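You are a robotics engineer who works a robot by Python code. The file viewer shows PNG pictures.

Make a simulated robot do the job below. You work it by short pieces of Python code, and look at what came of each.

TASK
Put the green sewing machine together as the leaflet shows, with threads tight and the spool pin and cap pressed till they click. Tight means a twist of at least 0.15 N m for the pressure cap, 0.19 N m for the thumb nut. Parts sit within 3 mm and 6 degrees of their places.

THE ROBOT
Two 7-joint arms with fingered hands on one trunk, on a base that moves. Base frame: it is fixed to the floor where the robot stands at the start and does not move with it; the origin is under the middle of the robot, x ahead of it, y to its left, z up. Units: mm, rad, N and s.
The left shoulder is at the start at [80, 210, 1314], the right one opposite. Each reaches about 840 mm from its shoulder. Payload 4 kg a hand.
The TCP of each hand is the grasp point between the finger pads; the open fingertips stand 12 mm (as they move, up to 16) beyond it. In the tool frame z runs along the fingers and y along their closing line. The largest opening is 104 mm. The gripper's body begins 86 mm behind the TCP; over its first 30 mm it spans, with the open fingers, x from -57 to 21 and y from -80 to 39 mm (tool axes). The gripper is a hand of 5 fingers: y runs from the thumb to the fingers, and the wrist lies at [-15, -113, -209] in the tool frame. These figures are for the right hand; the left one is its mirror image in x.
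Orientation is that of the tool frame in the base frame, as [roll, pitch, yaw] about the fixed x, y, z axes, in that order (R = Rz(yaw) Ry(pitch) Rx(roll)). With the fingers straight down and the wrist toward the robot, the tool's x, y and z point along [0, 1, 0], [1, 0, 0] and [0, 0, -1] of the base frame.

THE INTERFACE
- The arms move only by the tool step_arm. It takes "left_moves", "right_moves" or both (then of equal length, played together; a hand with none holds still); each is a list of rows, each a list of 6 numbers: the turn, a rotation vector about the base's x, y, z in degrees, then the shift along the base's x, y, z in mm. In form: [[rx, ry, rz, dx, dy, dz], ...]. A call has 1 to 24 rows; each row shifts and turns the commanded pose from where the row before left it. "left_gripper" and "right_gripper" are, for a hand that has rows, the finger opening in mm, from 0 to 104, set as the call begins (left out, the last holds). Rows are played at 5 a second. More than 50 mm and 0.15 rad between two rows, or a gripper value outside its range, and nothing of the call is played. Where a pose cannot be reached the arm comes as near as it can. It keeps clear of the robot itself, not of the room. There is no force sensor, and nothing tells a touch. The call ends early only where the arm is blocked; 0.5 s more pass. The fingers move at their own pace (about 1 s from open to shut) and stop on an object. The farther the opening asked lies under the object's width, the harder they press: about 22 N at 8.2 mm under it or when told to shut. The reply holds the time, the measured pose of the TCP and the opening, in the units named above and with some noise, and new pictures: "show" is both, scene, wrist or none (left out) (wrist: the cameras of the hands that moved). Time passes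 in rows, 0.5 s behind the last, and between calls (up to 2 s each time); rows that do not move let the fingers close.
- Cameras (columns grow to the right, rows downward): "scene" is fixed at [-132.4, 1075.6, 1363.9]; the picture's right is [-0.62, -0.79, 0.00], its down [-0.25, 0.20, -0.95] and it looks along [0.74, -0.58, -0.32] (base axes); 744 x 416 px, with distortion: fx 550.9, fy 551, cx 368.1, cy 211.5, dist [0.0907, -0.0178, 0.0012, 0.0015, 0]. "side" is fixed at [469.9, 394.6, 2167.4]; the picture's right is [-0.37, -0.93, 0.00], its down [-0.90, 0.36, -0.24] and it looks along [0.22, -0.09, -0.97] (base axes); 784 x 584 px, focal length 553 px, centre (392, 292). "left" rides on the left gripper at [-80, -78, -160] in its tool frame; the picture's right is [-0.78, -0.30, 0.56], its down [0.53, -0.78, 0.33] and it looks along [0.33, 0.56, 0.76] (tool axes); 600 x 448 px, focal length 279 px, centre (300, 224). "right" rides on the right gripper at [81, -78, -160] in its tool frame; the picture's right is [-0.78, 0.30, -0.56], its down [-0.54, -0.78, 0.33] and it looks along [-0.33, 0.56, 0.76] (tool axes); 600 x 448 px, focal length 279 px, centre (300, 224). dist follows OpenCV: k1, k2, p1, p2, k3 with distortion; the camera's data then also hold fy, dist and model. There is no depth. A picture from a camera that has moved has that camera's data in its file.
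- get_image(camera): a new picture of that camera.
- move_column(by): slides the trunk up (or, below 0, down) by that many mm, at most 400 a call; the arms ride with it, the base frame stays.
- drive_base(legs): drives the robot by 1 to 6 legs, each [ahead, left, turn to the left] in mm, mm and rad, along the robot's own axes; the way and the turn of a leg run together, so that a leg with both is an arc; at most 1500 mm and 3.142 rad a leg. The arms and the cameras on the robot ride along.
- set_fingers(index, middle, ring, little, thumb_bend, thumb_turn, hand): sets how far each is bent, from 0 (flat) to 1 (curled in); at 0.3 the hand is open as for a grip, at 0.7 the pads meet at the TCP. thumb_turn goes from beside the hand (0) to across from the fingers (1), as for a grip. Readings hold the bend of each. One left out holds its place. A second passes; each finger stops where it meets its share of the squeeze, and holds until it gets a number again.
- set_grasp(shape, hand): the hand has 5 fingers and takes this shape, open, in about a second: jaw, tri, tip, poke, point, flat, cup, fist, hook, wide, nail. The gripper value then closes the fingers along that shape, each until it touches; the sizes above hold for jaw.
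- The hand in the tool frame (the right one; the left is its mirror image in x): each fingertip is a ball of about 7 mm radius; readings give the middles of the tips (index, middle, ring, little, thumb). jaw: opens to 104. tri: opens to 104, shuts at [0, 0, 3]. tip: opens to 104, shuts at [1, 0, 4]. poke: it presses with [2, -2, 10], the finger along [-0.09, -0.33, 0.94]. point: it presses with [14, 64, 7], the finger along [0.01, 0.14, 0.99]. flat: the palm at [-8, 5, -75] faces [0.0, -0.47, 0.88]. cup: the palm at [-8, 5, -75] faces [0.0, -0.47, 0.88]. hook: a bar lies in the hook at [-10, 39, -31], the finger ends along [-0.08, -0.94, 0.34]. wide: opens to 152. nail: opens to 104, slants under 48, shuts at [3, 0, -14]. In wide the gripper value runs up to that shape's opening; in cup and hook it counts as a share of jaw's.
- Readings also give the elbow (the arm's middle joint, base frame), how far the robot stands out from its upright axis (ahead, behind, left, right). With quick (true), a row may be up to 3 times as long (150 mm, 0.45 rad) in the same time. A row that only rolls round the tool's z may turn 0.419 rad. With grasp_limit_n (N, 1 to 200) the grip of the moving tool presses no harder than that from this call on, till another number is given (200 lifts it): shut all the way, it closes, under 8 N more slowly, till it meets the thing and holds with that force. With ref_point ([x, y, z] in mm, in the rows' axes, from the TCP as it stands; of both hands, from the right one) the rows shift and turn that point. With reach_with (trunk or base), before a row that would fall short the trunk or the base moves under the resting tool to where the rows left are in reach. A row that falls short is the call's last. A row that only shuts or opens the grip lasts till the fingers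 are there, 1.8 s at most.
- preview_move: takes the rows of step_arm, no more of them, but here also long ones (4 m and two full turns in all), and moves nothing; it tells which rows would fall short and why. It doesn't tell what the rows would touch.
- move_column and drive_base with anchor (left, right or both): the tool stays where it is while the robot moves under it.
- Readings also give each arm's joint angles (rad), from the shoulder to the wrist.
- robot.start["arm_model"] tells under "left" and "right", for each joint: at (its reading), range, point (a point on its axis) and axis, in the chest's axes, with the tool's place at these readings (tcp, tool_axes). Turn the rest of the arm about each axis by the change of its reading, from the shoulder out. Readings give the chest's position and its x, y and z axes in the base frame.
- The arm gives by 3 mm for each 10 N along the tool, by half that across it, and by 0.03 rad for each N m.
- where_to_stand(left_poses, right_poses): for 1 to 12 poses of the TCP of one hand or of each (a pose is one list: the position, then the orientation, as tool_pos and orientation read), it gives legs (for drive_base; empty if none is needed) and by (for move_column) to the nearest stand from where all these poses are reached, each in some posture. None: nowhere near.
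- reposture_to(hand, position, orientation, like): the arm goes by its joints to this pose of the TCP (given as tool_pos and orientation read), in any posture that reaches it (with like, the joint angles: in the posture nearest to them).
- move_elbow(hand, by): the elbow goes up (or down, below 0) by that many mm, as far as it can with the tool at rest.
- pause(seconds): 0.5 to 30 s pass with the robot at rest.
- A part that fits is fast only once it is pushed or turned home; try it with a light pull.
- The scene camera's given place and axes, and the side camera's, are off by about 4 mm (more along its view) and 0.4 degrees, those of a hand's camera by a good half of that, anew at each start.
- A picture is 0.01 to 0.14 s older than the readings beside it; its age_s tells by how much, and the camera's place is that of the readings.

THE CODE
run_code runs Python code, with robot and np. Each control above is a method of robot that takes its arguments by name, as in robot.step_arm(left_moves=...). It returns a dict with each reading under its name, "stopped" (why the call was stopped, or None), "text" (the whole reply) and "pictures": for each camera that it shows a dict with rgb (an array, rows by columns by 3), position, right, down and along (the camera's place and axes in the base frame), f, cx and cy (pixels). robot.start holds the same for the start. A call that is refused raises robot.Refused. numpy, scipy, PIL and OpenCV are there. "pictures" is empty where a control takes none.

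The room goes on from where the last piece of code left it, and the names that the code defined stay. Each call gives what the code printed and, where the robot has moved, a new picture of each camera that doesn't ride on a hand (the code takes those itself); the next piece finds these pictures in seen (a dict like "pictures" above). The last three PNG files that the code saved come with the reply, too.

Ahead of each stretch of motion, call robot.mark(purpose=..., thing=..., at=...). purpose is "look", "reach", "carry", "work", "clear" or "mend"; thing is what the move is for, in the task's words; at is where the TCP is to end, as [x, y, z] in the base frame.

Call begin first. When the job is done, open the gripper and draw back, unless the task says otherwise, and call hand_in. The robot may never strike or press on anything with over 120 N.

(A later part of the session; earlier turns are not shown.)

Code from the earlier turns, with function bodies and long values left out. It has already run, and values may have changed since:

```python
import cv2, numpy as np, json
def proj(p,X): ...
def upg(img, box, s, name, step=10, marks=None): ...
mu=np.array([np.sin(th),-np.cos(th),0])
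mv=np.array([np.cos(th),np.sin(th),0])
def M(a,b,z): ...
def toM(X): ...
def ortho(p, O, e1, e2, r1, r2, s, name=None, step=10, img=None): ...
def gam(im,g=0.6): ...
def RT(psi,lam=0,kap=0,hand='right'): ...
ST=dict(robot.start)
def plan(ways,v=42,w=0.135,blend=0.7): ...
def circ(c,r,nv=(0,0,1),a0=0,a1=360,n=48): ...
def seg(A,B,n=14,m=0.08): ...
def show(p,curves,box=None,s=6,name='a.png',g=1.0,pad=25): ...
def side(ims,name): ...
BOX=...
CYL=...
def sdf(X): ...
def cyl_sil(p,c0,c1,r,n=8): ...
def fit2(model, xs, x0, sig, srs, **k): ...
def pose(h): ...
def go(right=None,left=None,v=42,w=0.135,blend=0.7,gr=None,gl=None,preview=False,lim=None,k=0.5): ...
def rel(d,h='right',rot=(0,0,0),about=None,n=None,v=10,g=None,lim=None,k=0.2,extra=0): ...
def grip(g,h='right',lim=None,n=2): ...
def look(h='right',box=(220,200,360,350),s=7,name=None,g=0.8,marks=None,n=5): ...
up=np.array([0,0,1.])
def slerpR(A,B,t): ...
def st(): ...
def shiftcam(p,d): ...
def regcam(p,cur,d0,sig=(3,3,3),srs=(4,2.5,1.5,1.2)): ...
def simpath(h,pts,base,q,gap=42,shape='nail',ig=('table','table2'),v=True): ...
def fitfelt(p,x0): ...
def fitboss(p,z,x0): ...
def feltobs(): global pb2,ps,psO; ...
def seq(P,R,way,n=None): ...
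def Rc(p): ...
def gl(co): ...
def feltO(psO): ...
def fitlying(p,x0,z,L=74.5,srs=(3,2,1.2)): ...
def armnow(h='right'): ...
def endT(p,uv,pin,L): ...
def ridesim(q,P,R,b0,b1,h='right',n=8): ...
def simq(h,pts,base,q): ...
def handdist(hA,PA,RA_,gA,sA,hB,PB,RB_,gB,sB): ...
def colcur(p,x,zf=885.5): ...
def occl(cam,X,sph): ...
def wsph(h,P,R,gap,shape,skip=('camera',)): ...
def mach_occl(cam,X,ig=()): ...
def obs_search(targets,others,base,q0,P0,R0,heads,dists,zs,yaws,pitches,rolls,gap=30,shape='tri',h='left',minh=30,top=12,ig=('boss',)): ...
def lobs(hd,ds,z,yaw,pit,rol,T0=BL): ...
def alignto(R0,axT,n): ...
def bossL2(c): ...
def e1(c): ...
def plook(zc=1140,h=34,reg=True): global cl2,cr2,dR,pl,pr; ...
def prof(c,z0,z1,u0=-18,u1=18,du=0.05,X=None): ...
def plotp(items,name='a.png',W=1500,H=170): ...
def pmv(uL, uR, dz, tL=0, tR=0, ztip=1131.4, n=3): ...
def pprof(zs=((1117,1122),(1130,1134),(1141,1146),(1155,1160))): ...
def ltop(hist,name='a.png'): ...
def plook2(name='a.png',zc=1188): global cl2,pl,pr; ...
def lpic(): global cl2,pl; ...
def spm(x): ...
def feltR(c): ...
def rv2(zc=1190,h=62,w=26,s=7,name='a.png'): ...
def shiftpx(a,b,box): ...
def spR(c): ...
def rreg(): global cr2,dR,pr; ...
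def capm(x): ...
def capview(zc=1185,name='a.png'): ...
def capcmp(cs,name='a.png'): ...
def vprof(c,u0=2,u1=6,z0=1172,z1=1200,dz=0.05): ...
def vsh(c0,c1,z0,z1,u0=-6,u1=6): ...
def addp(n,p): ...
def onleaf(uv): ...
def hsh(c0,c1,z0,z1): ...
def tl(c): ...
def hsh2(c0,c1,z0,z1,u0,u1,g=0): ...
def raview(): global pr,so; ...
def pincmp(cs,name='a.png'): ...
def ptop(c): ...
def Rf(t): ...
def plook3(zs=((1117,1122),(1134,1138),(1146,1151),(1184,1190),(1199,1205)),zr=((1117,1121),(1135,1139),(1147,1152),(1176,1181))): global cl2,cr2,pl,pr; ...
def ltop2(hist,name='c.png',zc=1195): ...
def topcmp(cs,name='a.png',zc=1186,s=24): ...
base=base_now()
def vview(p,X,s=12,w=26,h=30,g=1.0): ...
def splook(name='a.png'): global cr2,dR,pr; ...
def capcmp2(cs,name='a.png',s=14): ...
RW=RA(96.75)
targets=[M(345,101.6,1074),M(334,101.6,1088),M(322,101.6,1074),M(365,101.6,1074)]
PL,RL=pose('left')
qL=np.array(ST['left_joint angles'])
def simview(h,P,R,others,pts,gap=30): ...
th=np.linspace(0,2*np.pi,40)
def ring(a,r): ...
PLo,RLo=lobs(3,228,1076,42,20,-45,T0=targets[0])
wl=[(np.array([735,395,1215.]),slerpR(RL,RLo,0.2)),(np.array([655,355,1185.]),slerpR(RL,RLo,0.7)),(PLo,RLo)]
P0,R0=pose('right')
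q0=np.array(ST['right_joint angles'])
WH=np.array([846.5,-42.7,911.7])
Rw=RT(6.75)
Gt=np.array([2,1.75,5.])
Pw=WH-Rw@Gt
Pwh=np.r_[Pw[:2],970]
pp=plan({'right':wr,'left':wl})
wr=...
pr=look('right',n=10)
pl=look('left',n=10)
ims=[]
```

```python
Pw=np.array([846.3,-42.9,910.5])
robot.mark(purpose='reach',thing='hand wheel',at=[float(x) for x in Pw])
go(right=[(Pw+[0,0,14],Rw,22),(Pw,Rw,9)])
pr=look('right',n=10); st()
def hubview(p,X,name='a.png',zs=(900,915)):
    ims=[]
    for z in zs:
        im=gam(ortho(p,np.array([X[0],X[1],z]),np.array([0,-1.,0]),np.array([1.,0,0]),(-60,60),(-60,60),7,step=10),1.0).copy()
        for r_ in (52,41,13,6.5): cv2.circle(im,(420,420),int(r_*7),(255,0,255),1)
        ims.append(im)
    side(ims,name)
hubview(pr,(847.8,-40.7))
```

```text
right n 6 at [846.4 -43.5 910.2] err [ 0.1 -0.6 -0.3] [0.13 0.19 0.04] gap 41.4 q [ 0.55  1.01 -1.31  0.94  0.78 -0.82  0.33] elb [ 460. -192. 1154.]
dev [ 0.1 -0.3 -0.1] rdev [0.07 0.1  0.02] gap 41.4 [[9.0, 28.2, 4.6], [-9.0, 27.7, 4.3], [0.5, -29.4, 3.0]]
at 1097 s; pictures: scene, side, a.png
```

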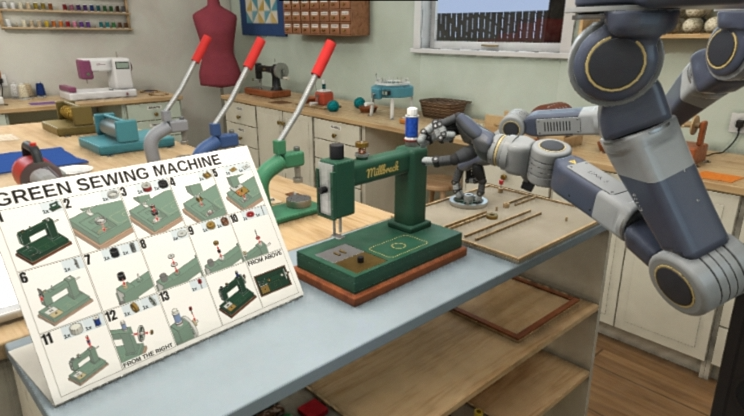

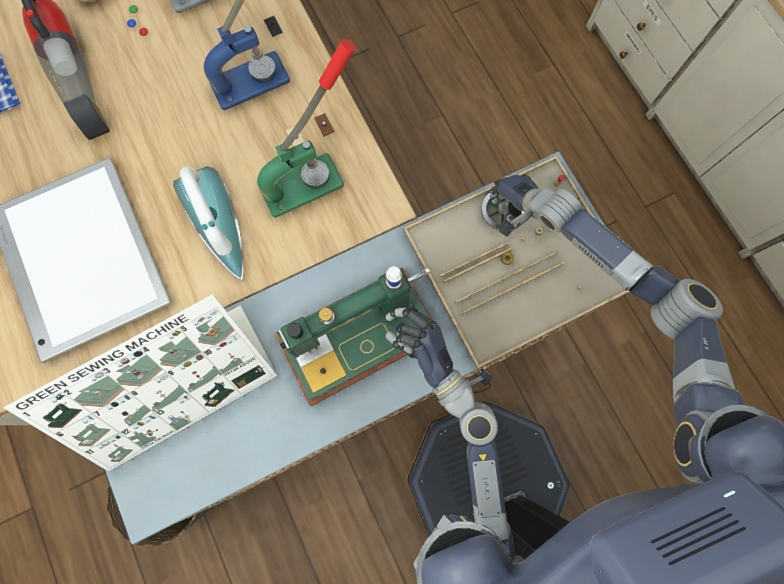

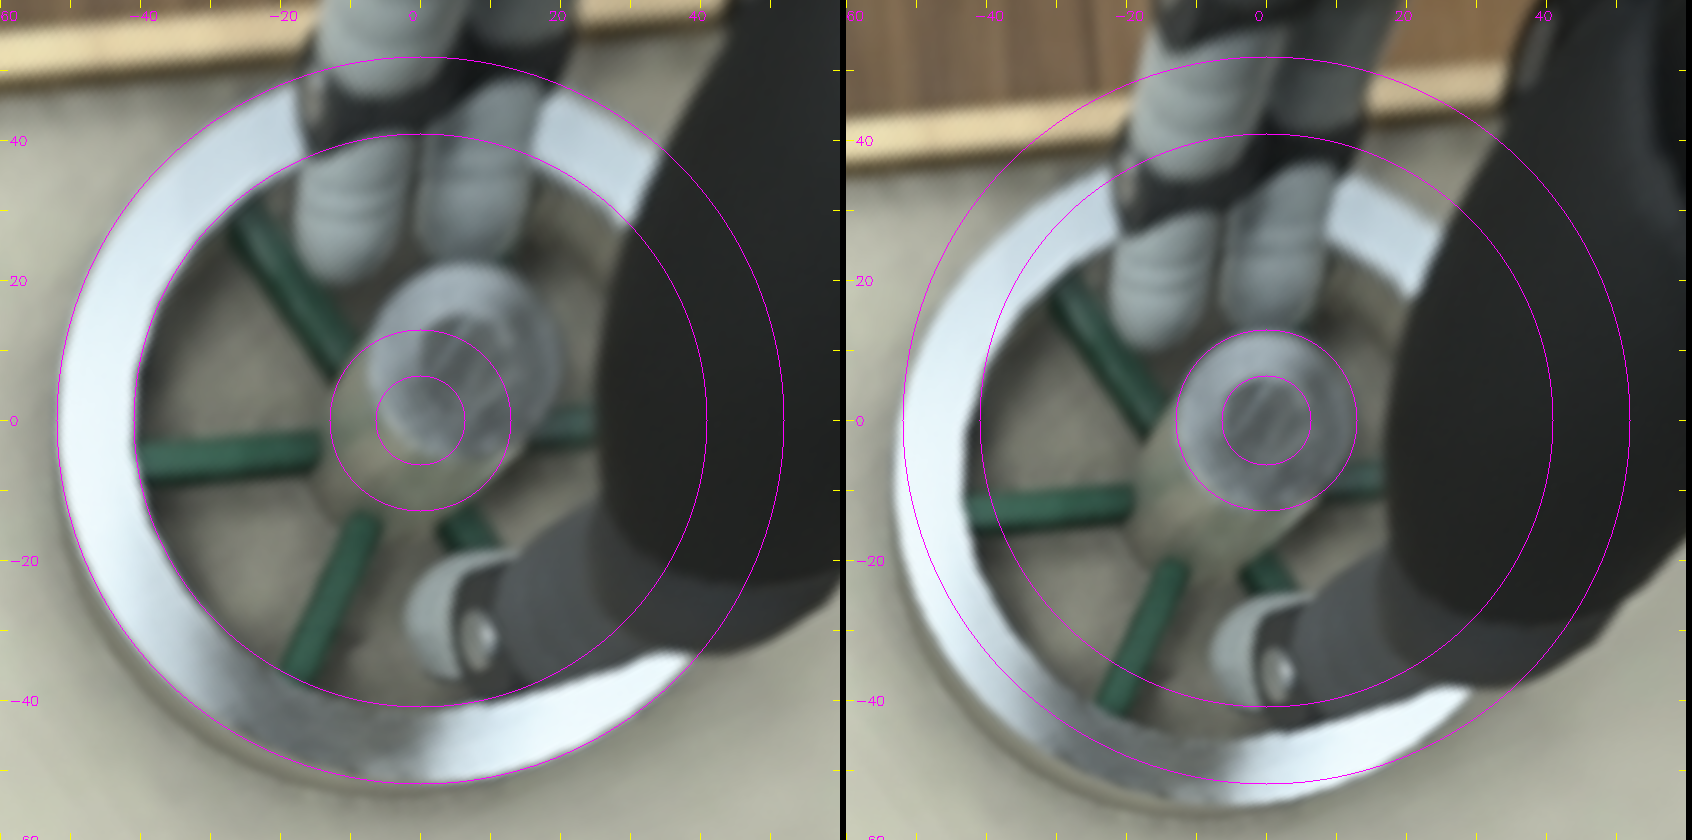

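```python
robot.mark(purpose='carry',thing='hand wheel',at=[float(x) for x in M(360,101.6,1075)])
grip(10,lim=20,n=3)
pW0=look('right',n=8)
rel([0,0,25],n=3,k=0)
pW1=look('right',n=8); st()
def toolview(p,c,zt,s=7,r=60,rs=(52,41,13,6.5),g=1.0):
    P,R=p['tool']; im=gam(ortho(p,P+R@np.array([c[0],c[1],zt]),-R[:,0],R[:,1],(-r,r),(-r,r),s,step=10),g).copy()
    for r_ in rs: cv2.circle(im,(int(r*s),int(r*s)),int(r_*s),(255,0,255),1)
    return im
side([toolview(pW0,(2,1.75),10.5),toolview(pW1,(2,1.75),10.5)],'a.png')
```

```text
gap 20.9 tips [9.0, 15.9, 3.1] [0.5, -16.6, 2.6] dev [ 1.1  0.4 -0.4]
est [846.4 -43.2 935.4] dev [-0.4  0.5 -0. ] [ 0.1   0.08 -0.1 ] gap 19.2
dev [-0.4  0.5 -0. ] rdev [ 0.1   0.08 -0.1 ] gap 19.2 [[7.7, 15.1, 2.4], [-8.5, 16.7, 4.3], [0.5, -16.6, 2.6]]
at 1099 s; pictures: scene, side, a.png
```

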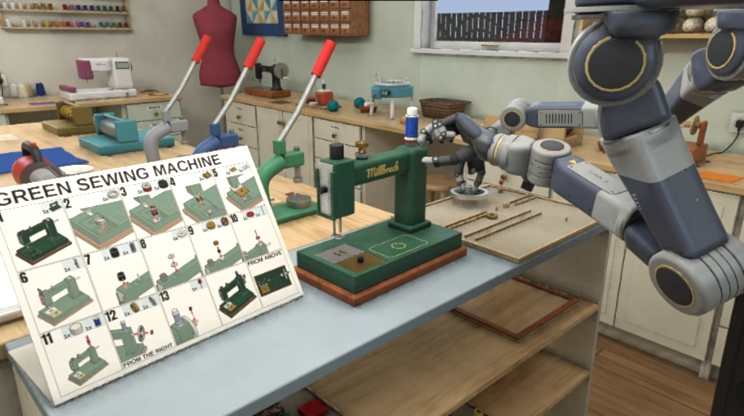

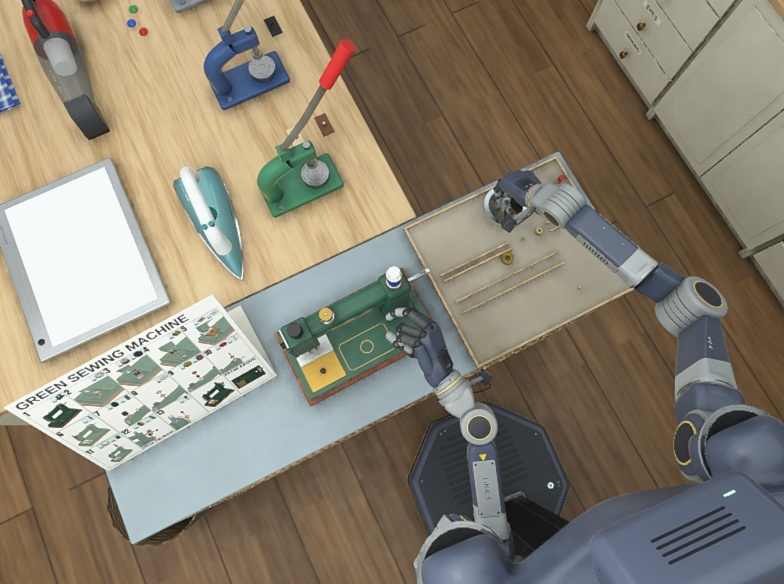

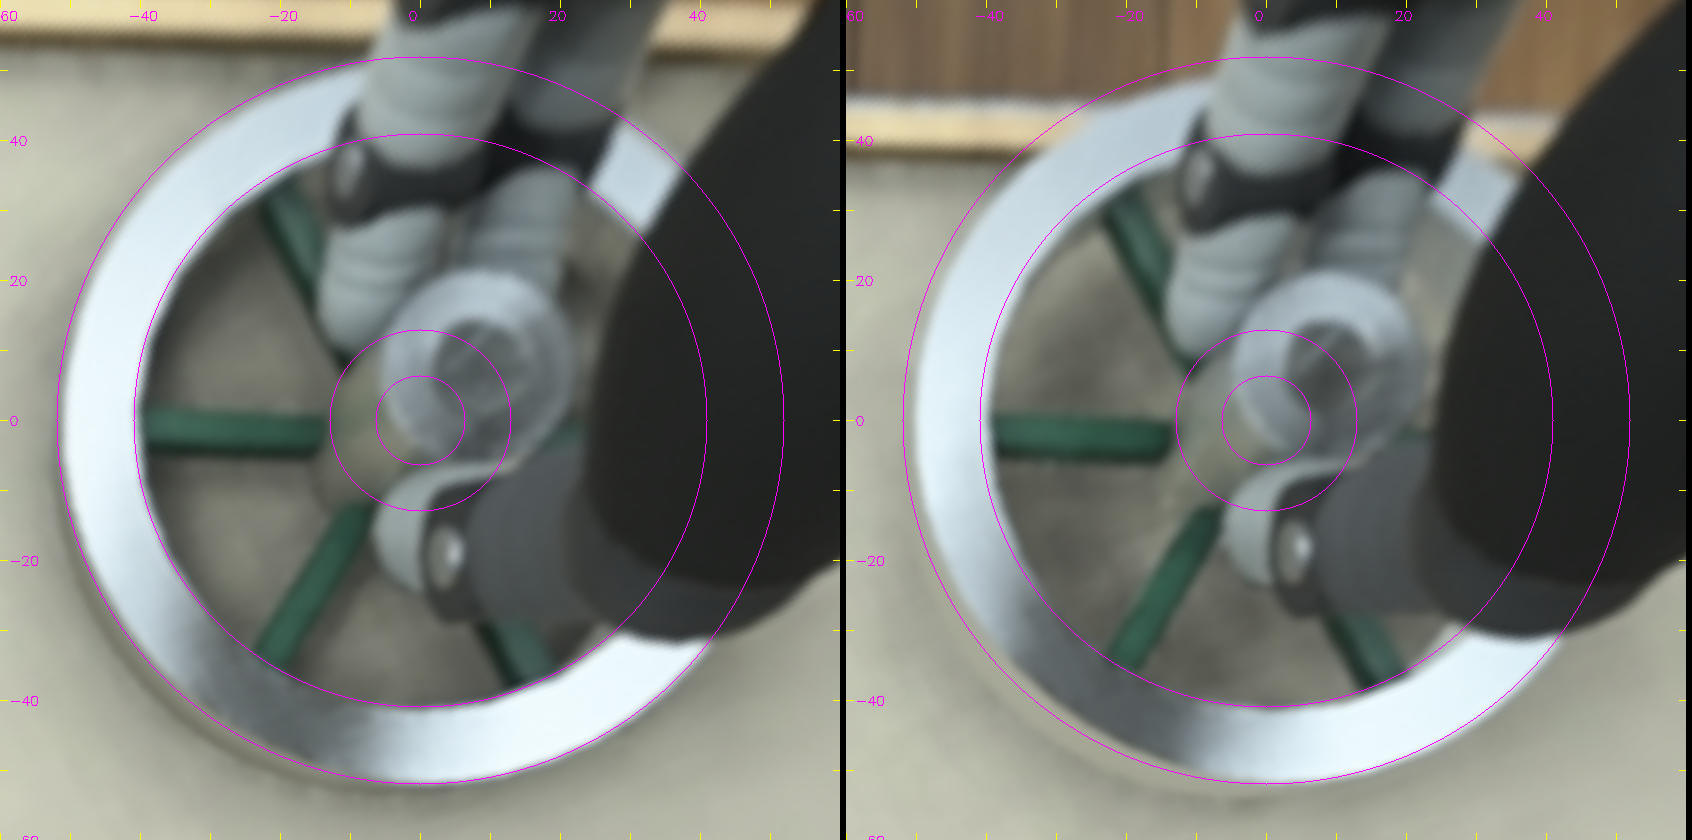

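```python
CYL.pop('wheel'); CYL.pop('hub')
P0,R0=pose('right'); q0=np.array(ST['right_joint angles'])
Ppre=M(382,99.9,1075)
w9=[(P0+[-8,10,55],slerpR(R0,RW,0.1)),(np.array([790,50,1060.]),slerpR(R0,RW,0.6)),(M(425,100,1075),RW),(Ppre,RW,18)]
pts=seq(P0,R0,w9); print(len(pts))
q=simpath('right',pts,base,q0,20,'tri'); simq('right',pts,base,q0)
rim=np.array([[1+52*np.cos(t),1.75+52*np.sin(t),zz] for t in th for zz in (10,23)])
print([round(min(d.min() for d in sdf(P+rim@R.T).values())) for P,R in pts])
simpath('right',[(M(a,99.9,1075),RW) for a in (370,350,330,315)],base,q,20,'tri')
go(right=w9,preview=True,v=36,w=0.11);
```

```text
16
arm (111.0, 'j6', 'table', 13) hand (25.5, 'index', 'shaft', 15) ikerr 0.0002 margin 0.96 q [ 0.55  0.46 -0.82  1.25  1.89 -0.81  0.01] elb [ 353. -118. 1038.]
  max step [0.04 0.08 0.05 0.06 0.11 0.05 0.05] q1max 0.72 q6 -1.0 -0.81
[43, 67, 80, 87, 96, 105, 112, 121, 110, 97, 86, 78, 69, 55, 46, 43]
arm (92.7, 'j7', 'shaft', 3) hand (1.8, 'index', 'shaft', 1) ikerr 0.0 margin 0.97 q [ 0.39  0.46 -0.85  1.26  1.9  -0.63  0.02] elb [ 363. -103. 1038.]
19 every row is in reach
right
at 1099 s; pictures: scene, side
```

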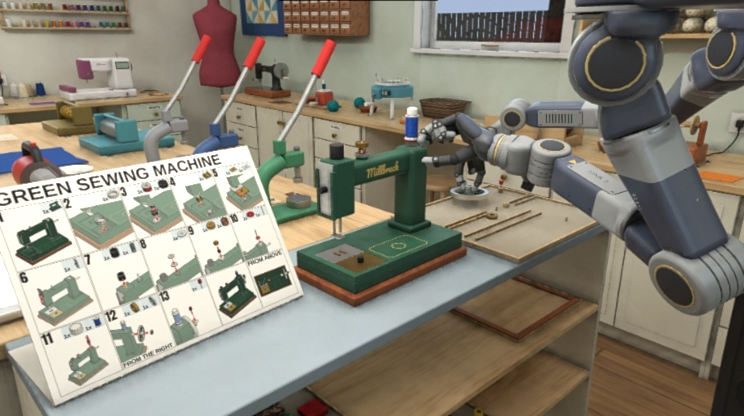

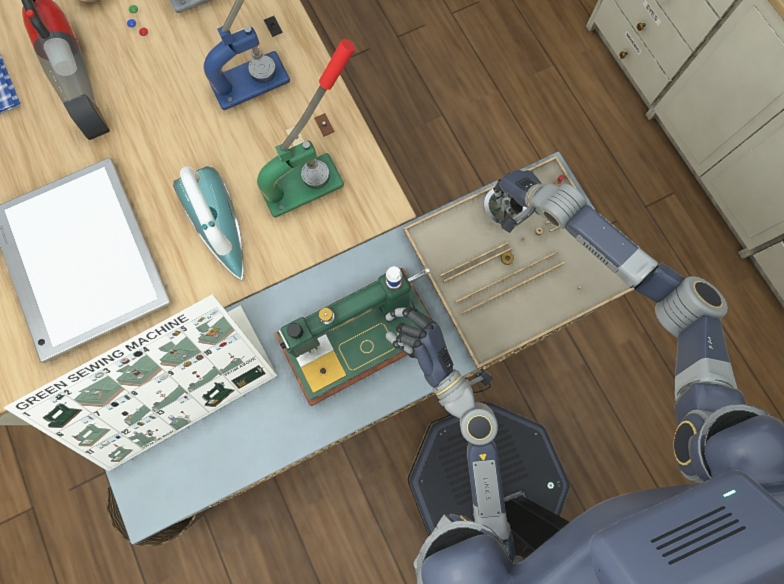

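```python
robot.mark(purpose='carry',thing='hand wheel',at=[float(x) for x in M(315,99.9,1075)])
go(right=w9,v=36,w=0.11)
pr=look('right',n=10); pl=look('left',n=10); st()
side([gam(pl['rgb'],0.8),gam(pr['rgb'],0.8)],'a.png')
side([toolview(pr,(1,1.75),10.5),gam(ortho(pl,M(0,101.6,0),mu,up,(290,400),(1015,1135),7),0.9)],'b.png')
```

```text
right n 19 at [ 731.9  178.6 1075.8] err [0.2 1.5 0.8] [-0.17  0.35 -0.2 ] gap 17.3 q [ 0.53  0.45 -0.8   1.27  1.87 -0.82  0.03] elb [ 349. -115. 1036.]
dev [0.1 0.7 0.4] rdev [-0.08  0.17 -0.1 ] gap 17.3 [[8.4, 13.2, 3.0], [-8.8, 17.7, 4.6], [-0.9, -14.5, 1.4]]
at 1104 s; pictures: scene, side, a.png, b.png
```

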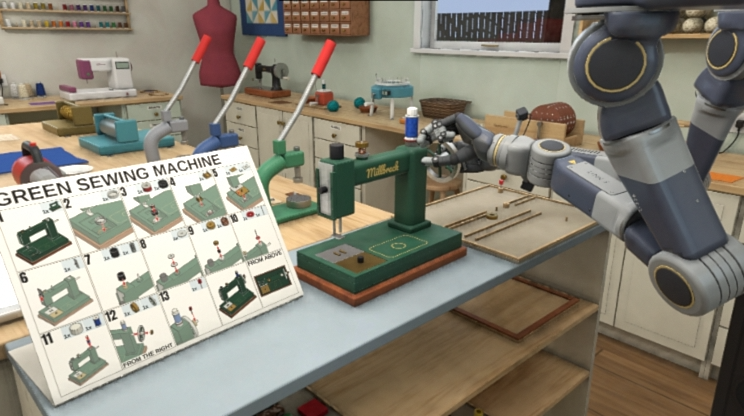

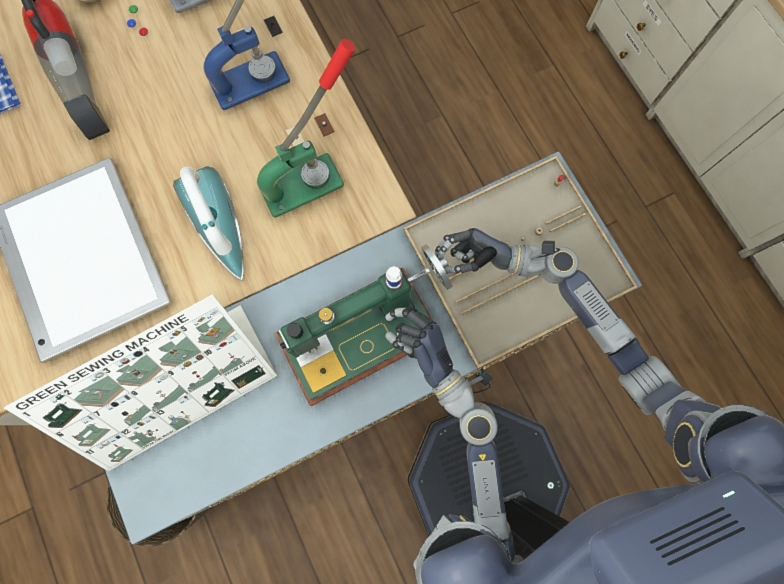

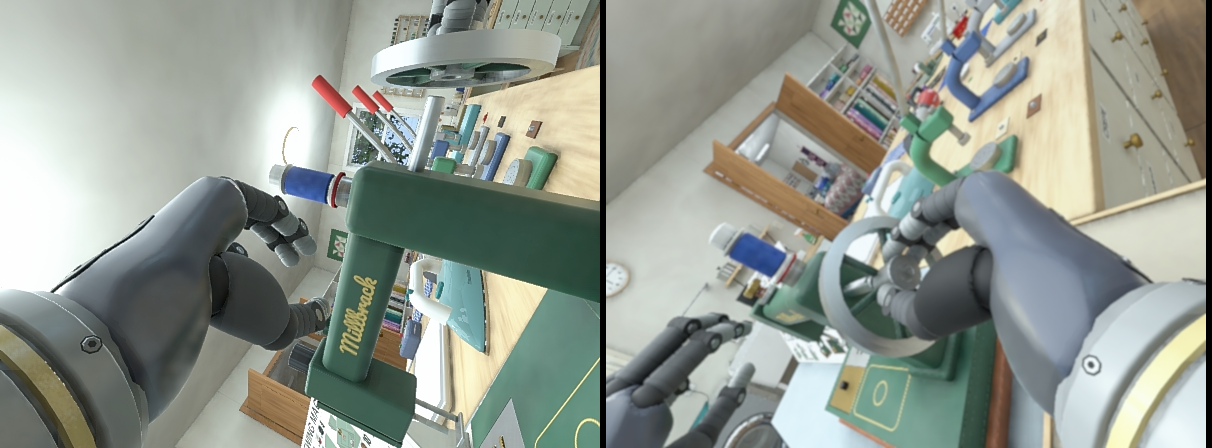

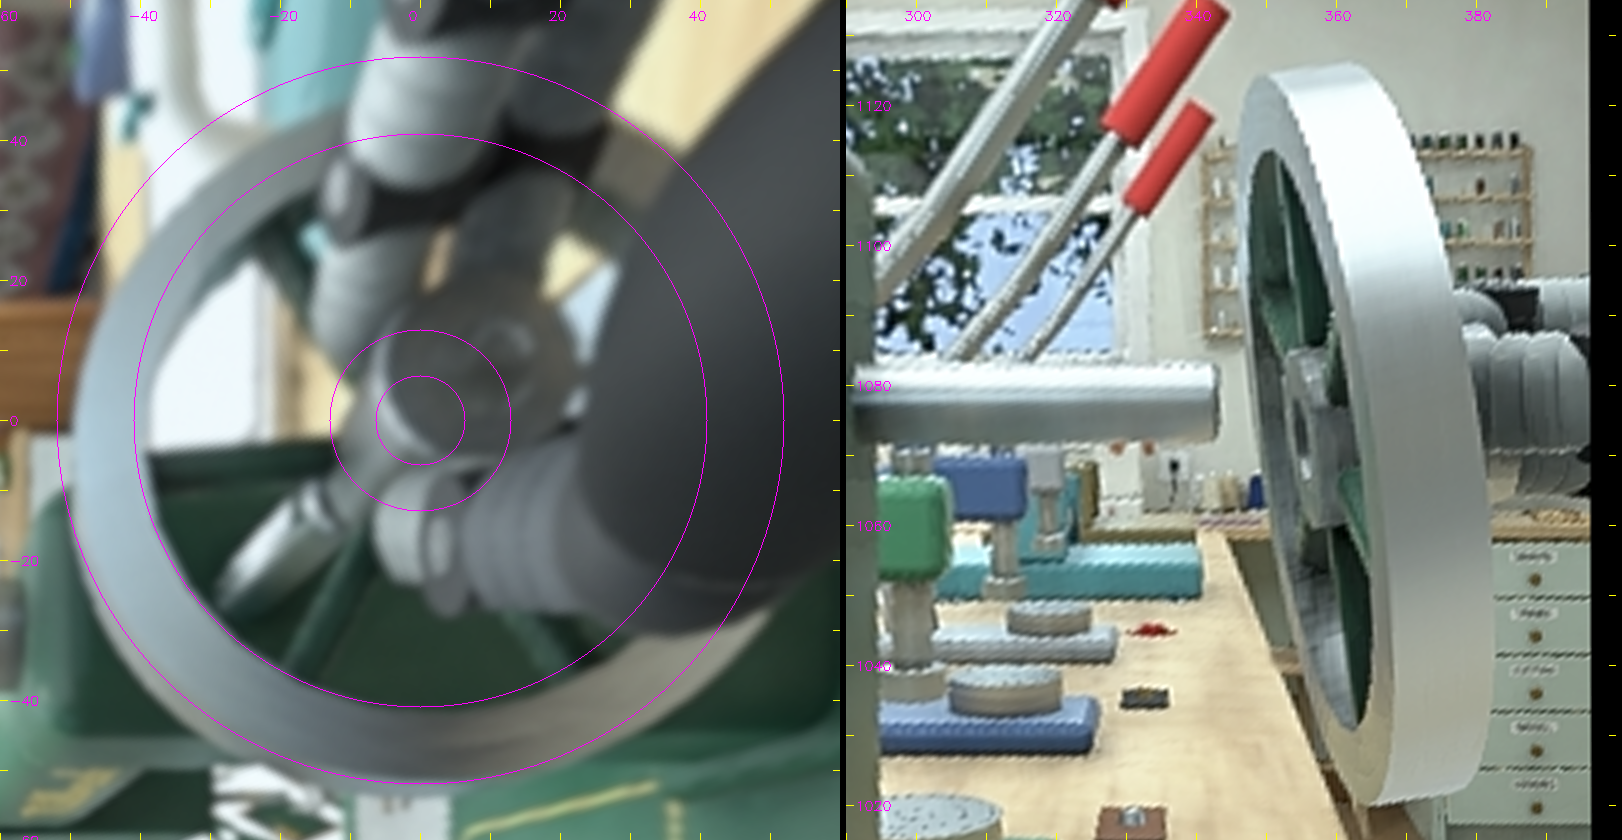

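```python
upg(gam(pr['rgb'],0.8),(205,205,345,365),7,'a.png')
```

```text
at 1104 s; pictures: a.png
```

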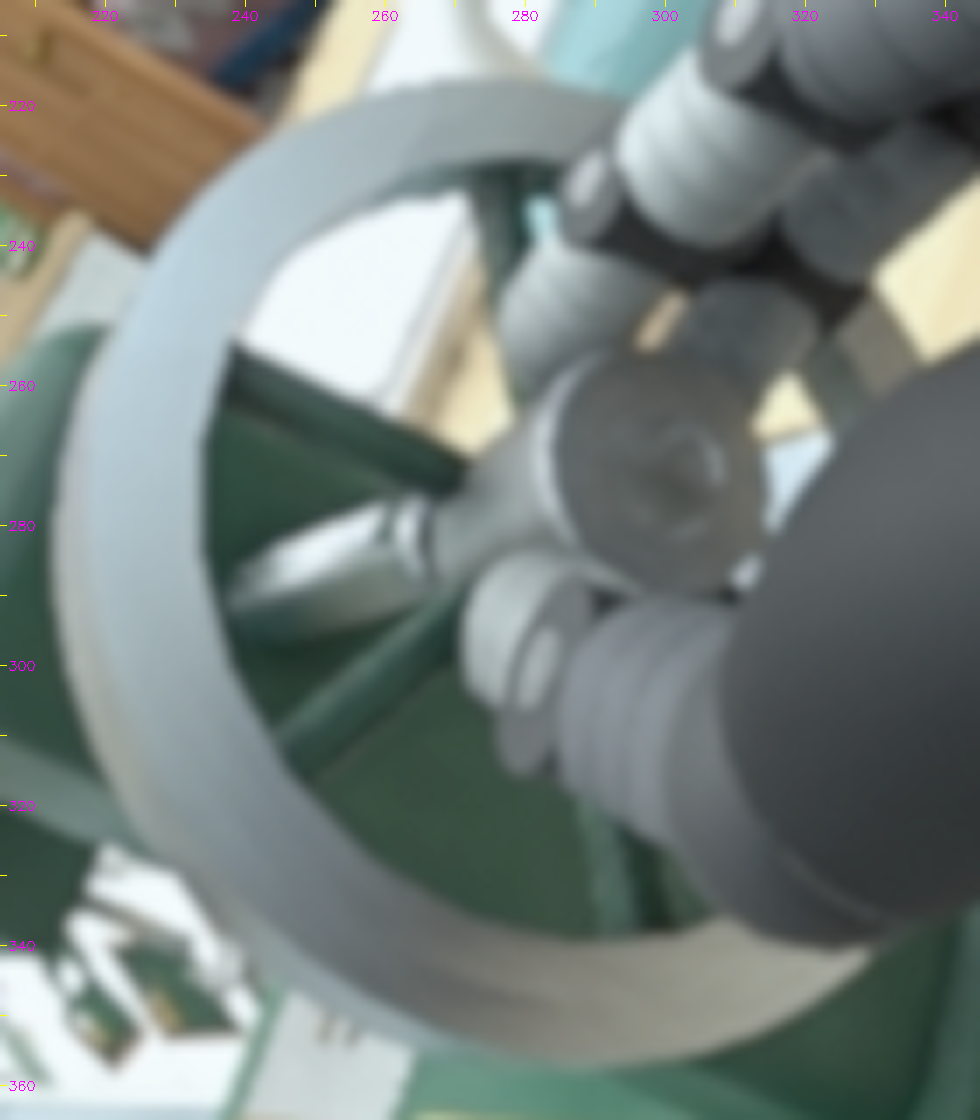

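```python
SZ=1077.3; SB=101.6; SA=343.0
def shaftL(c): return [cyl_sil(c,M(305,SB,SZ),M(340,SB,SZ),6,10)[k] for k in (0,1)]+[seg(M(SA,SB,SZ-4),M(SA,SB,SZ+4),5)]
def shaftR(c,a0=305,a1=338): return cyl_sil(c,M(a0,SB,SZ),M(a1,SB,SZ),6,10)
def wax(x): n=mu+x[3]*up+x[4]*mv; return M(*x[:3]),n/np.linalg.norm(n)
def arcsel(c,C,r,n,keep,N=72):
    X,T=circ(C,r,n,0,360,N); m=keep(X,proj(c,X),((X-C)/r)@((c['position']-C)/np.linalg.norm(c['position']-C)-n*(((c['position']-C)/np.linalg.norm(c['position']-C))@n)))
    return m
def wcurves(x,cl,cr,masks=None):
    C,n=wax(x); ro,ri,tk=x[5:8]
    spec=[(cl,C,ri,lambda X,U,f:np.ones(len(X),bool)),(cl,C,ro,lambda X,U,f:f<-0.1),(cl,C+tk*n,ro,lambda X,U,f:(f>0.1)&(np.abs(X[:,2]-1080)>12)),
          (cr,C+tk*n,ri,lambda X,U,f:(U[:,0]<283)|((U[:,1]>320)&(U[:,0]<305))),(cr,C,ro,lambda X,U,f:(f>0.3)&(U[:,1]>255)&(U[:,1]<320)),(cr,C+tk*n,ro,lambda X,U,f:((U[:,1]<235)&(U[:,0]<288))|((U[:,1]>338)&(U[:,0]>272)&(U[:,0]<325)))]
    if masks is None: masks=[arcsel(c,Cc,r,n,k) for c,Cc,r,k in spec]
    out=[]
    for (c,Cc,r,k),m in zip(spec,masks):
        t=np.linspace(0,2*np.pi,72,endpoint=False)[:,None]; E1=np.cross(n,up); E1/=np.linalg.norm(E1); E2=np.cross(n,E1)
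        out.append((c,Cc+r*(np.cos(t)*E1+np.sin(t)*E2),-np.sin(t)*E1+np.cos(t)*E2))
    return out,spec
def wmodel(x0,cl,cr):
    o,spec=wcurves(x0,cl,cr,masks=[0]*6); C,n=wax(x0); ms=[]
    for (c,X,T),s_ in zip(o,spec):
        v=c['position']-s_[1]; v=v-n*(v@n); v/=np.linalg.norm(v); ms.append(s_[3](X,proj(c,X),((X-s_[1])/s_[2])@v))
    def mod(x):
        o,_=wcurves(x,cl,cr,masks=ms); return [(c,(X[m],T[m])) for (c,X,T),m in zip(o,ms) if m.sum()>1]
    return mod
dLs=np.zeros(3); dRs=np.array([0,0,3.])
clS,dLs=regcam(pl,shaftL,dLs,sig=(0.7,2,2),srs=(2,1.5,1.2)); print(dLs.round(2),fit2.info)
show(pr,shaftR(shiftcam(pr,dRs)),s=10,name=None)
crS=shiftcam(pr,dRs)
side([show(clS,shaftL(clS),s=8,name=None,pad=10),show(crS,shaftR(crS)+[circ(M(SA,SB,SZ),6,mu,0,360,24)],s=12,name=None,pad=10)],'a.png')
```

```text
[-0.09  0.43 -0.35] (19, 0.35)
at 1104 s; pictures: a.png
```

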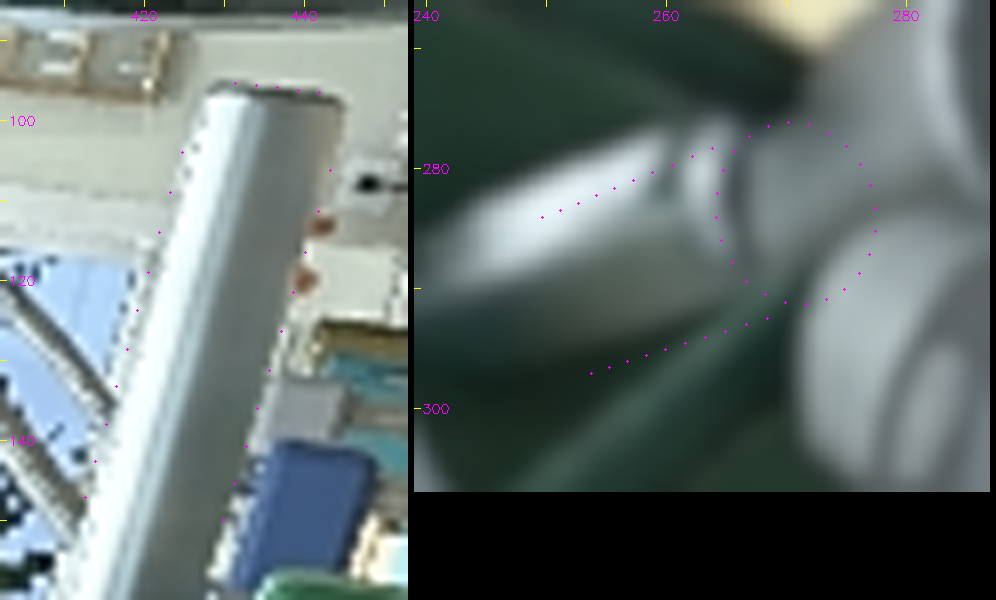

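```python
clS=shiftcam(pl,np.zeros(3))
def shaftR2(c): return cyl_sil(c,M(305,SB,SZ),M(333,SB,SZ),5.9,10)
crS,dRs=regcam(pr,shaftR2,np.array([1.5,0,1.5]),sig=(2,0.3,2),srs=(3,2,1.5,1.2)); print(dRs.round(2),fit2.info)
x0=np.array([356.5,101.6,1072.2,0.144,-0.04,52.3,41.7,12.0])
mod=wmodel(x0,clS,crS)
xw=fit2(mod,x0,x0,[2,4,2,0.05,0.08,0.7,0.7,0.7],(5,3,2,1.5,1.2)); print(xw.round(3),np.degrees(xw[3:5]).round(1),fit2.info)
mm=mod(xw)
side([show(clS,[m[1] for m in mm if m[0] is clS],s=4,name=None,pad=8),show(crS,[m[1] for m in mm if m[0] is crS]+shaftR2(crS)+[circ(wax(xw)[0]+27*wax(xw)[1],13,wax(xw)[1],0,360,30),circ(M(SA,SB,SZ),6,mu,0,360,16)],s=7,name=None,pad=8,g=0.8)],'a.png')
```

```text
[ 2.38  0.   -2.7 ] (20, 0.22)
[ 356.865  101.063 1072.338    0.141   -0.001   50.413   39.911   12.171] [ 8.1 -0.1] (128, 0.43)
at 1104 s; pictures: a.png
```

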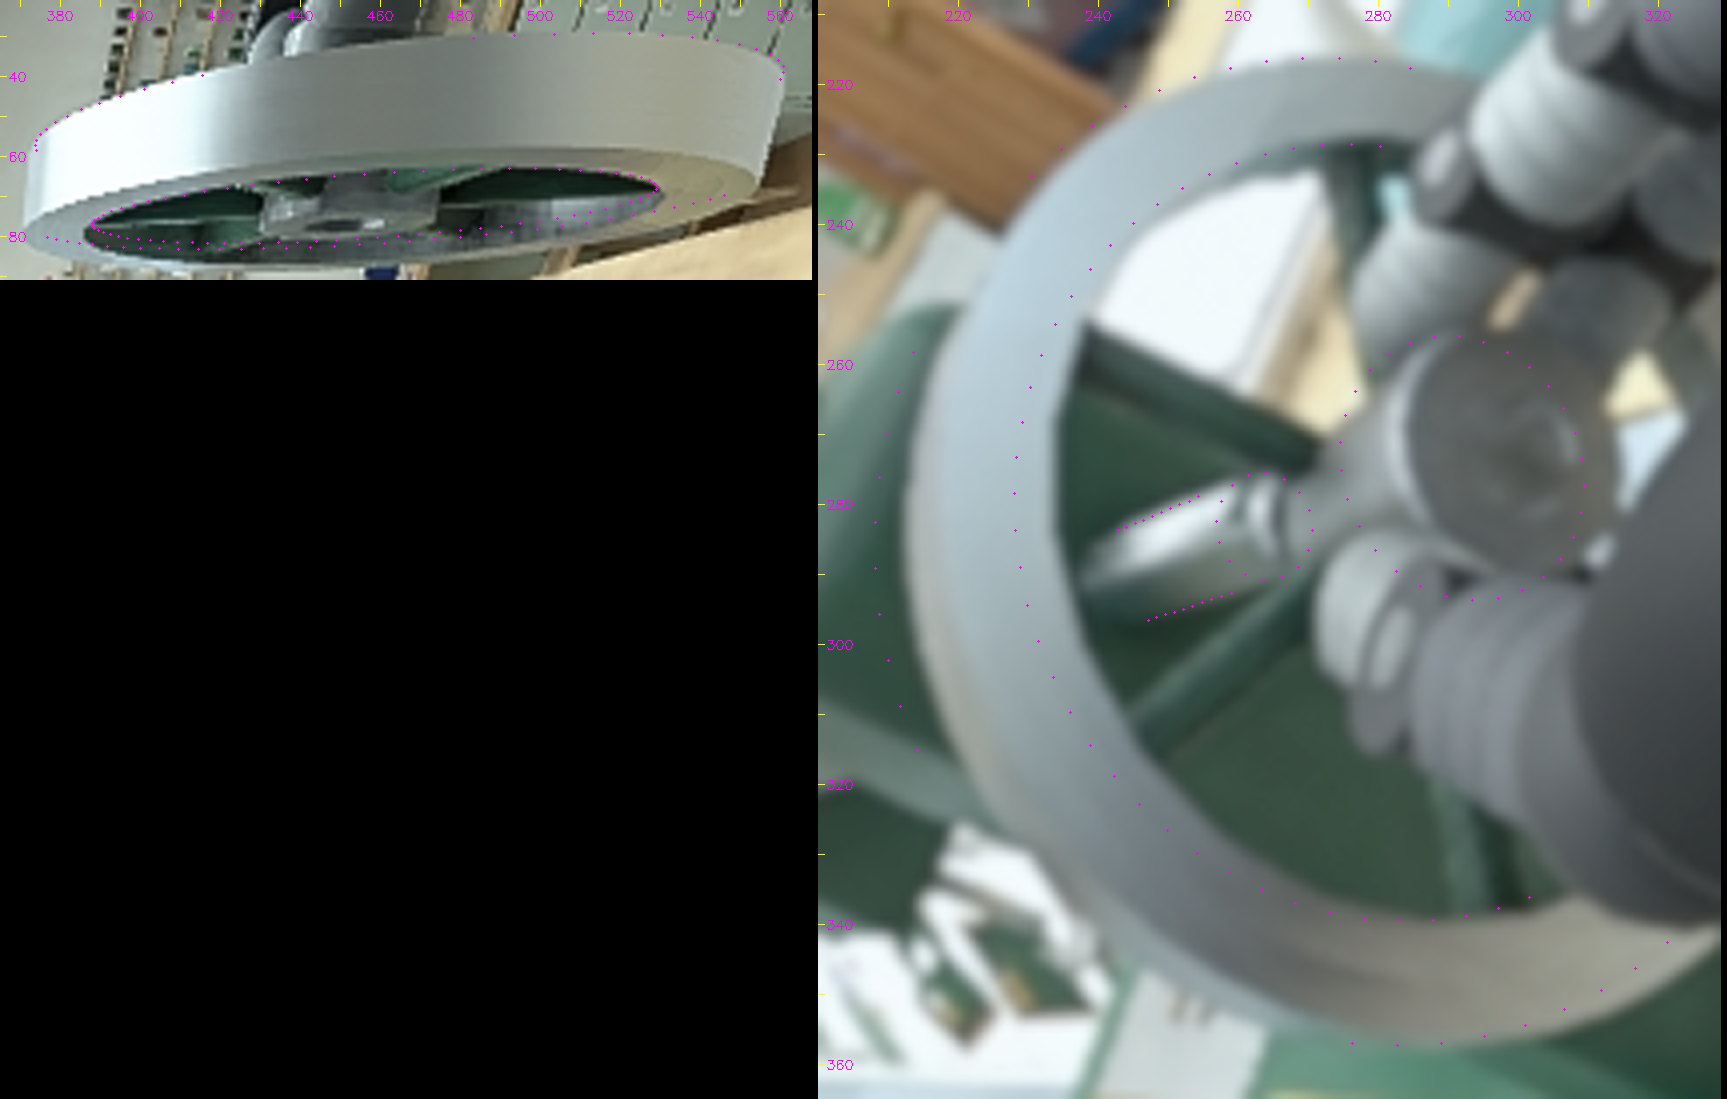

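```python
def fitW(x0,c,which,sig,srs=(3,2,1.5,1.2)):
    mod0=wmodel(x0,clS,c if which=='r' else crS)
    mod=lambda x:[m for m in mod0(x) if (m[0] is clS)==(which=='l')]
    x=fit2(mod,x0,x0,sig,srs); print(which,x.round(2),np.degrees(x[3:5]).round(1),fit2.info); return x,[m[1] for m in mod(x)]
xl,cvl=fitW(np.array([355.5,101.6,1072.2,0.144,0.045,52.0,41.2,12.0]),None,'l',[2,0.01,2,0.05,0.05,1,1,1])
cr0=shiftcam(pr,np.zeros(3))
P,R=pr['tool']; print(toM(P+R@np.array([-2.5,0.5,22.5])))
xr,cvr=fitW(np.r_[toM(P+R@np.array([-2.5,0.5,22.5])),xl[3:]],cr0,'r',[3,3,3,0.02,0.02,0.01,0.01,0.01],(5,3,2,1.5,1.2))
side([show(clS,cvl,s=4,name=None,pad=8),show(cr0,cvr+shaftR2(cr0)+[circ(wax(xr)[0]+27*wax(xr)[1],13,wax(xr)[1],0,360,30),circ(M(SA,SB,SZ),6,mu,0,360,16)],s=7,name=None,pad=8,g=0.8)],'a.png')
```

```text
l [ 355.07  101.6  1072.18    0.14    0.05   51.43   41.2    11.94] [8.1 2.8] (123, 0.11)
[ 358.785  100.604 1072.864]
r [ 358.23  100.   1072.1     0.11    0.07   51.43   41.2    11.94] [6.6 4.1] (65, 0.15)
at 1104 s; pictures: a.png
```

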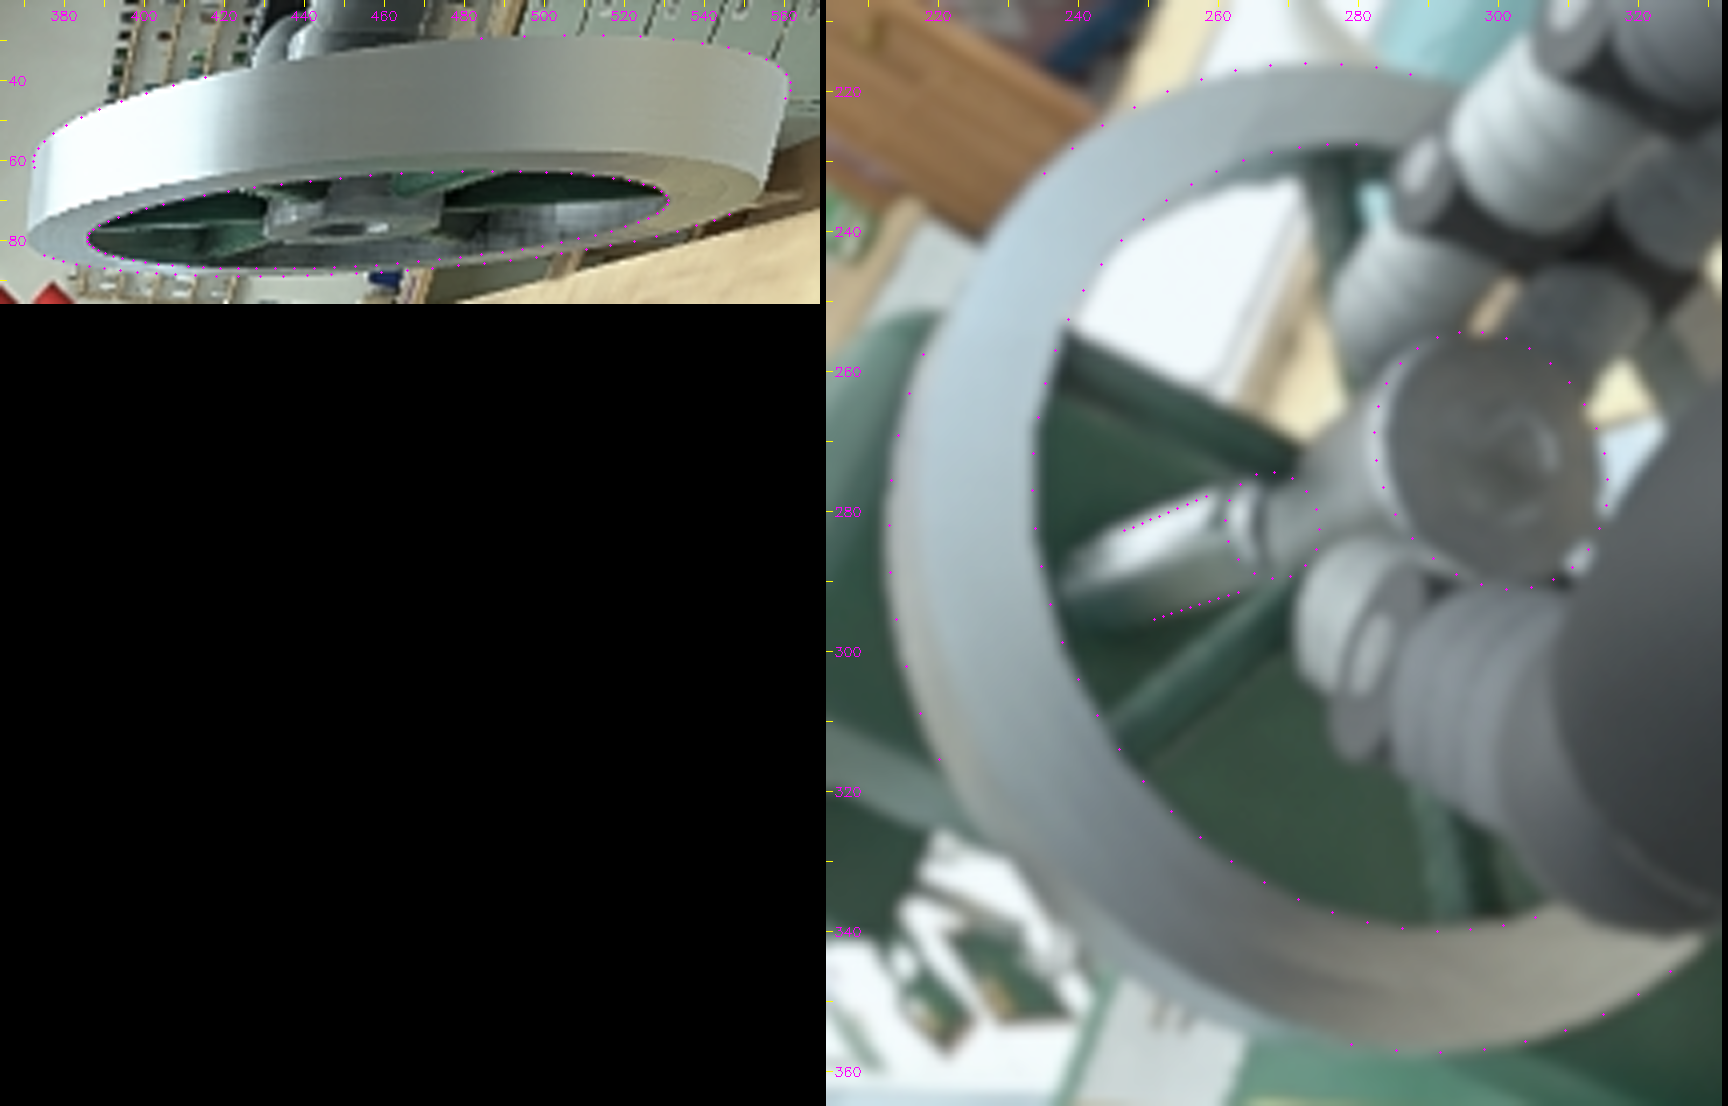

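```python
WD=xl[5:8].copy()
def wjoint(x0,d0,pl,pr,srs=(2.5,1.5,1.2),a1=333,name='a.png',sigw=(2,3,2,0.04,0.04)):
    global clS,crS
    clS=shiftcam(pl,np.zeros(3)); c0=shiftcam(pr,d0); mod0=wmodel(np.r_[x0,WD],clS,c0); raw=shiftcam(pr,np.zeros(3))
    def mod(y):
        d=y[5:8]; out=[]
        for c,(X,T) in mod0(np.r_[y[:5],WD]): out.append((c,(X,T)) if c is clS else (raw,(X-d,T)))
        for X,T in cyl_sil(c0,M(305,SB,SZ),M(a1,SB,SZ),5.9,12): out.append((raw,(X-d,T)))
        return out
    y0=np.r_[x0,d0]; y=fit2(mod,y0,y0,list(sigw)+[3,3,3],srs); crS=shiftcam(pr,y[5:8]); mm=mod(y)
    print('wheel a %.2f  db %.2f  dz %.2f  pitch %.1f yaw %.1f'%(y[0],y[1]-SB,y[2]-SZ,np.degrees(y[3]),np.degrees(y[4])),'dR',y[5:8].round(2),fit2.info)
    if name: side([show(clS,[m[1] for m in mm if m[0] is clS]+shaftL(clS),s=4,name=None,pad=8),show(raw,[m[1] for m in mm if m[0] is raw],s=6,name=None,pad=8,g=0.8)],name)
    return y[:5],y[5:8]
d0=-3.1*mu+np.array([0,0,0.1])+1.0*mv
xw,dRs=wjoint(np.r_[355.07,101,1072.18,0.14,0.05],d0,pl,pr)
```

```text
wheel a 354.90  db -1.32  dz -5.16  pitch 8.1 yaw 2.7 dR [-0.7   3.47  0.43] (213, 0.23)
at 1104 s; pictures: a.png
```

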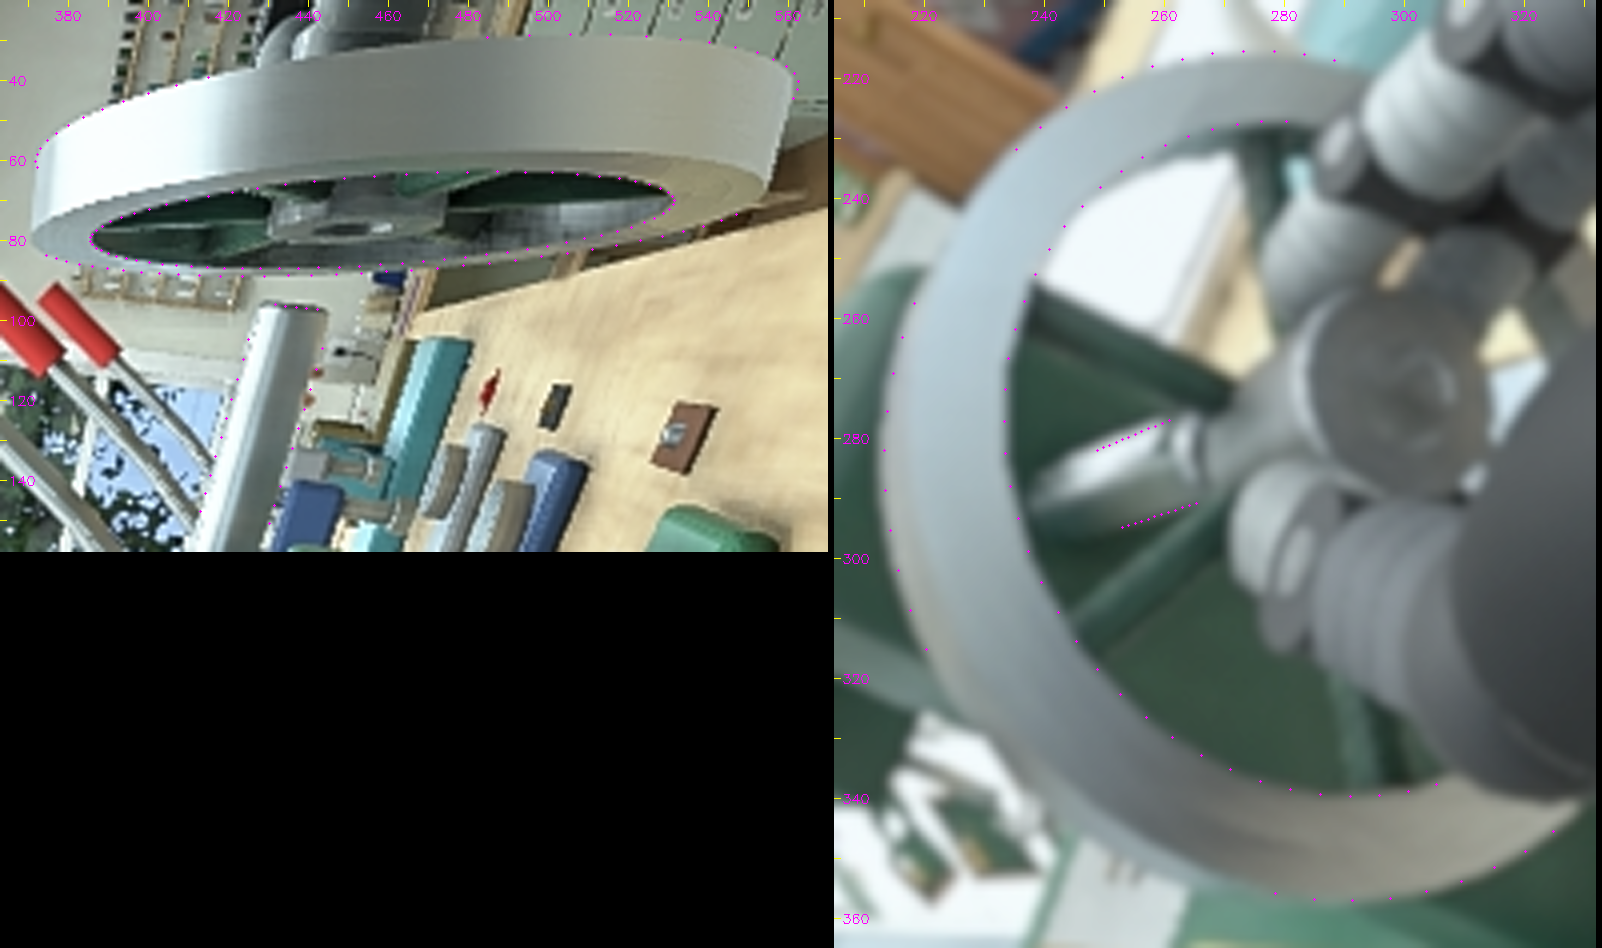

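```python
def wmove(xw,a_new,db=None,dz=None,rotk=1.0,n=4):
    C,nn=wax(xw); rot=np.degrees(np.cross(nn,mu))*rotk
    d=(a_new-xw[0])*mu+((SB-xw[1]) if db is None else db)*mv+((SZ-xw[2]) if dz is None else dz)*up
    P_,R_=pose('right'); rel(d,rot=rot,about=C-dRs-P_,n=n,k=0)
    return np.r_[a_new,xw[1]+d@mv,xw[2]+d[2],xw[3]*(1-rotk),xw[4]*(1-rotk)]
def wl2():
    global pr,pl
    pr=look('right',n=10); pl=look('left',n=10)
xp=wmove(xw,347.5,n=5)
wl2(); st()
side([gam(ortho(pl,M(0,101.6,0),mu,up,(310,385),(1020,1135),8),0.9),upg(gam(pr['rgb'],0.8),(205,205,345,365),6,None)],'b.png')
xw,dRs=wjoint(xp,dRs,pl,pr,a1=328)
```

```text
est [ 731.2  185.  1077.3] dev [ 1.4 -0.1 -0.1] [ 0.04  0.18 -0.16] gap 17.6
dev [ 1.4 -0.1 -0.1] rdev [ 0.04  0.18 -0.16] gap 17.6 [[8.4, 13.2, 3.0], [-11.4, 17.1, 3.5], [-0.6, -15.1, 1.9]]
wheel a 346.85  db -0.93  dz -2.05  pitch 1.4 yaw 1.7 dR [-1.34  3.9  -0.23] (178, 0.25)
at 1105 s; pictures: scene, side, b.png, a.png
```

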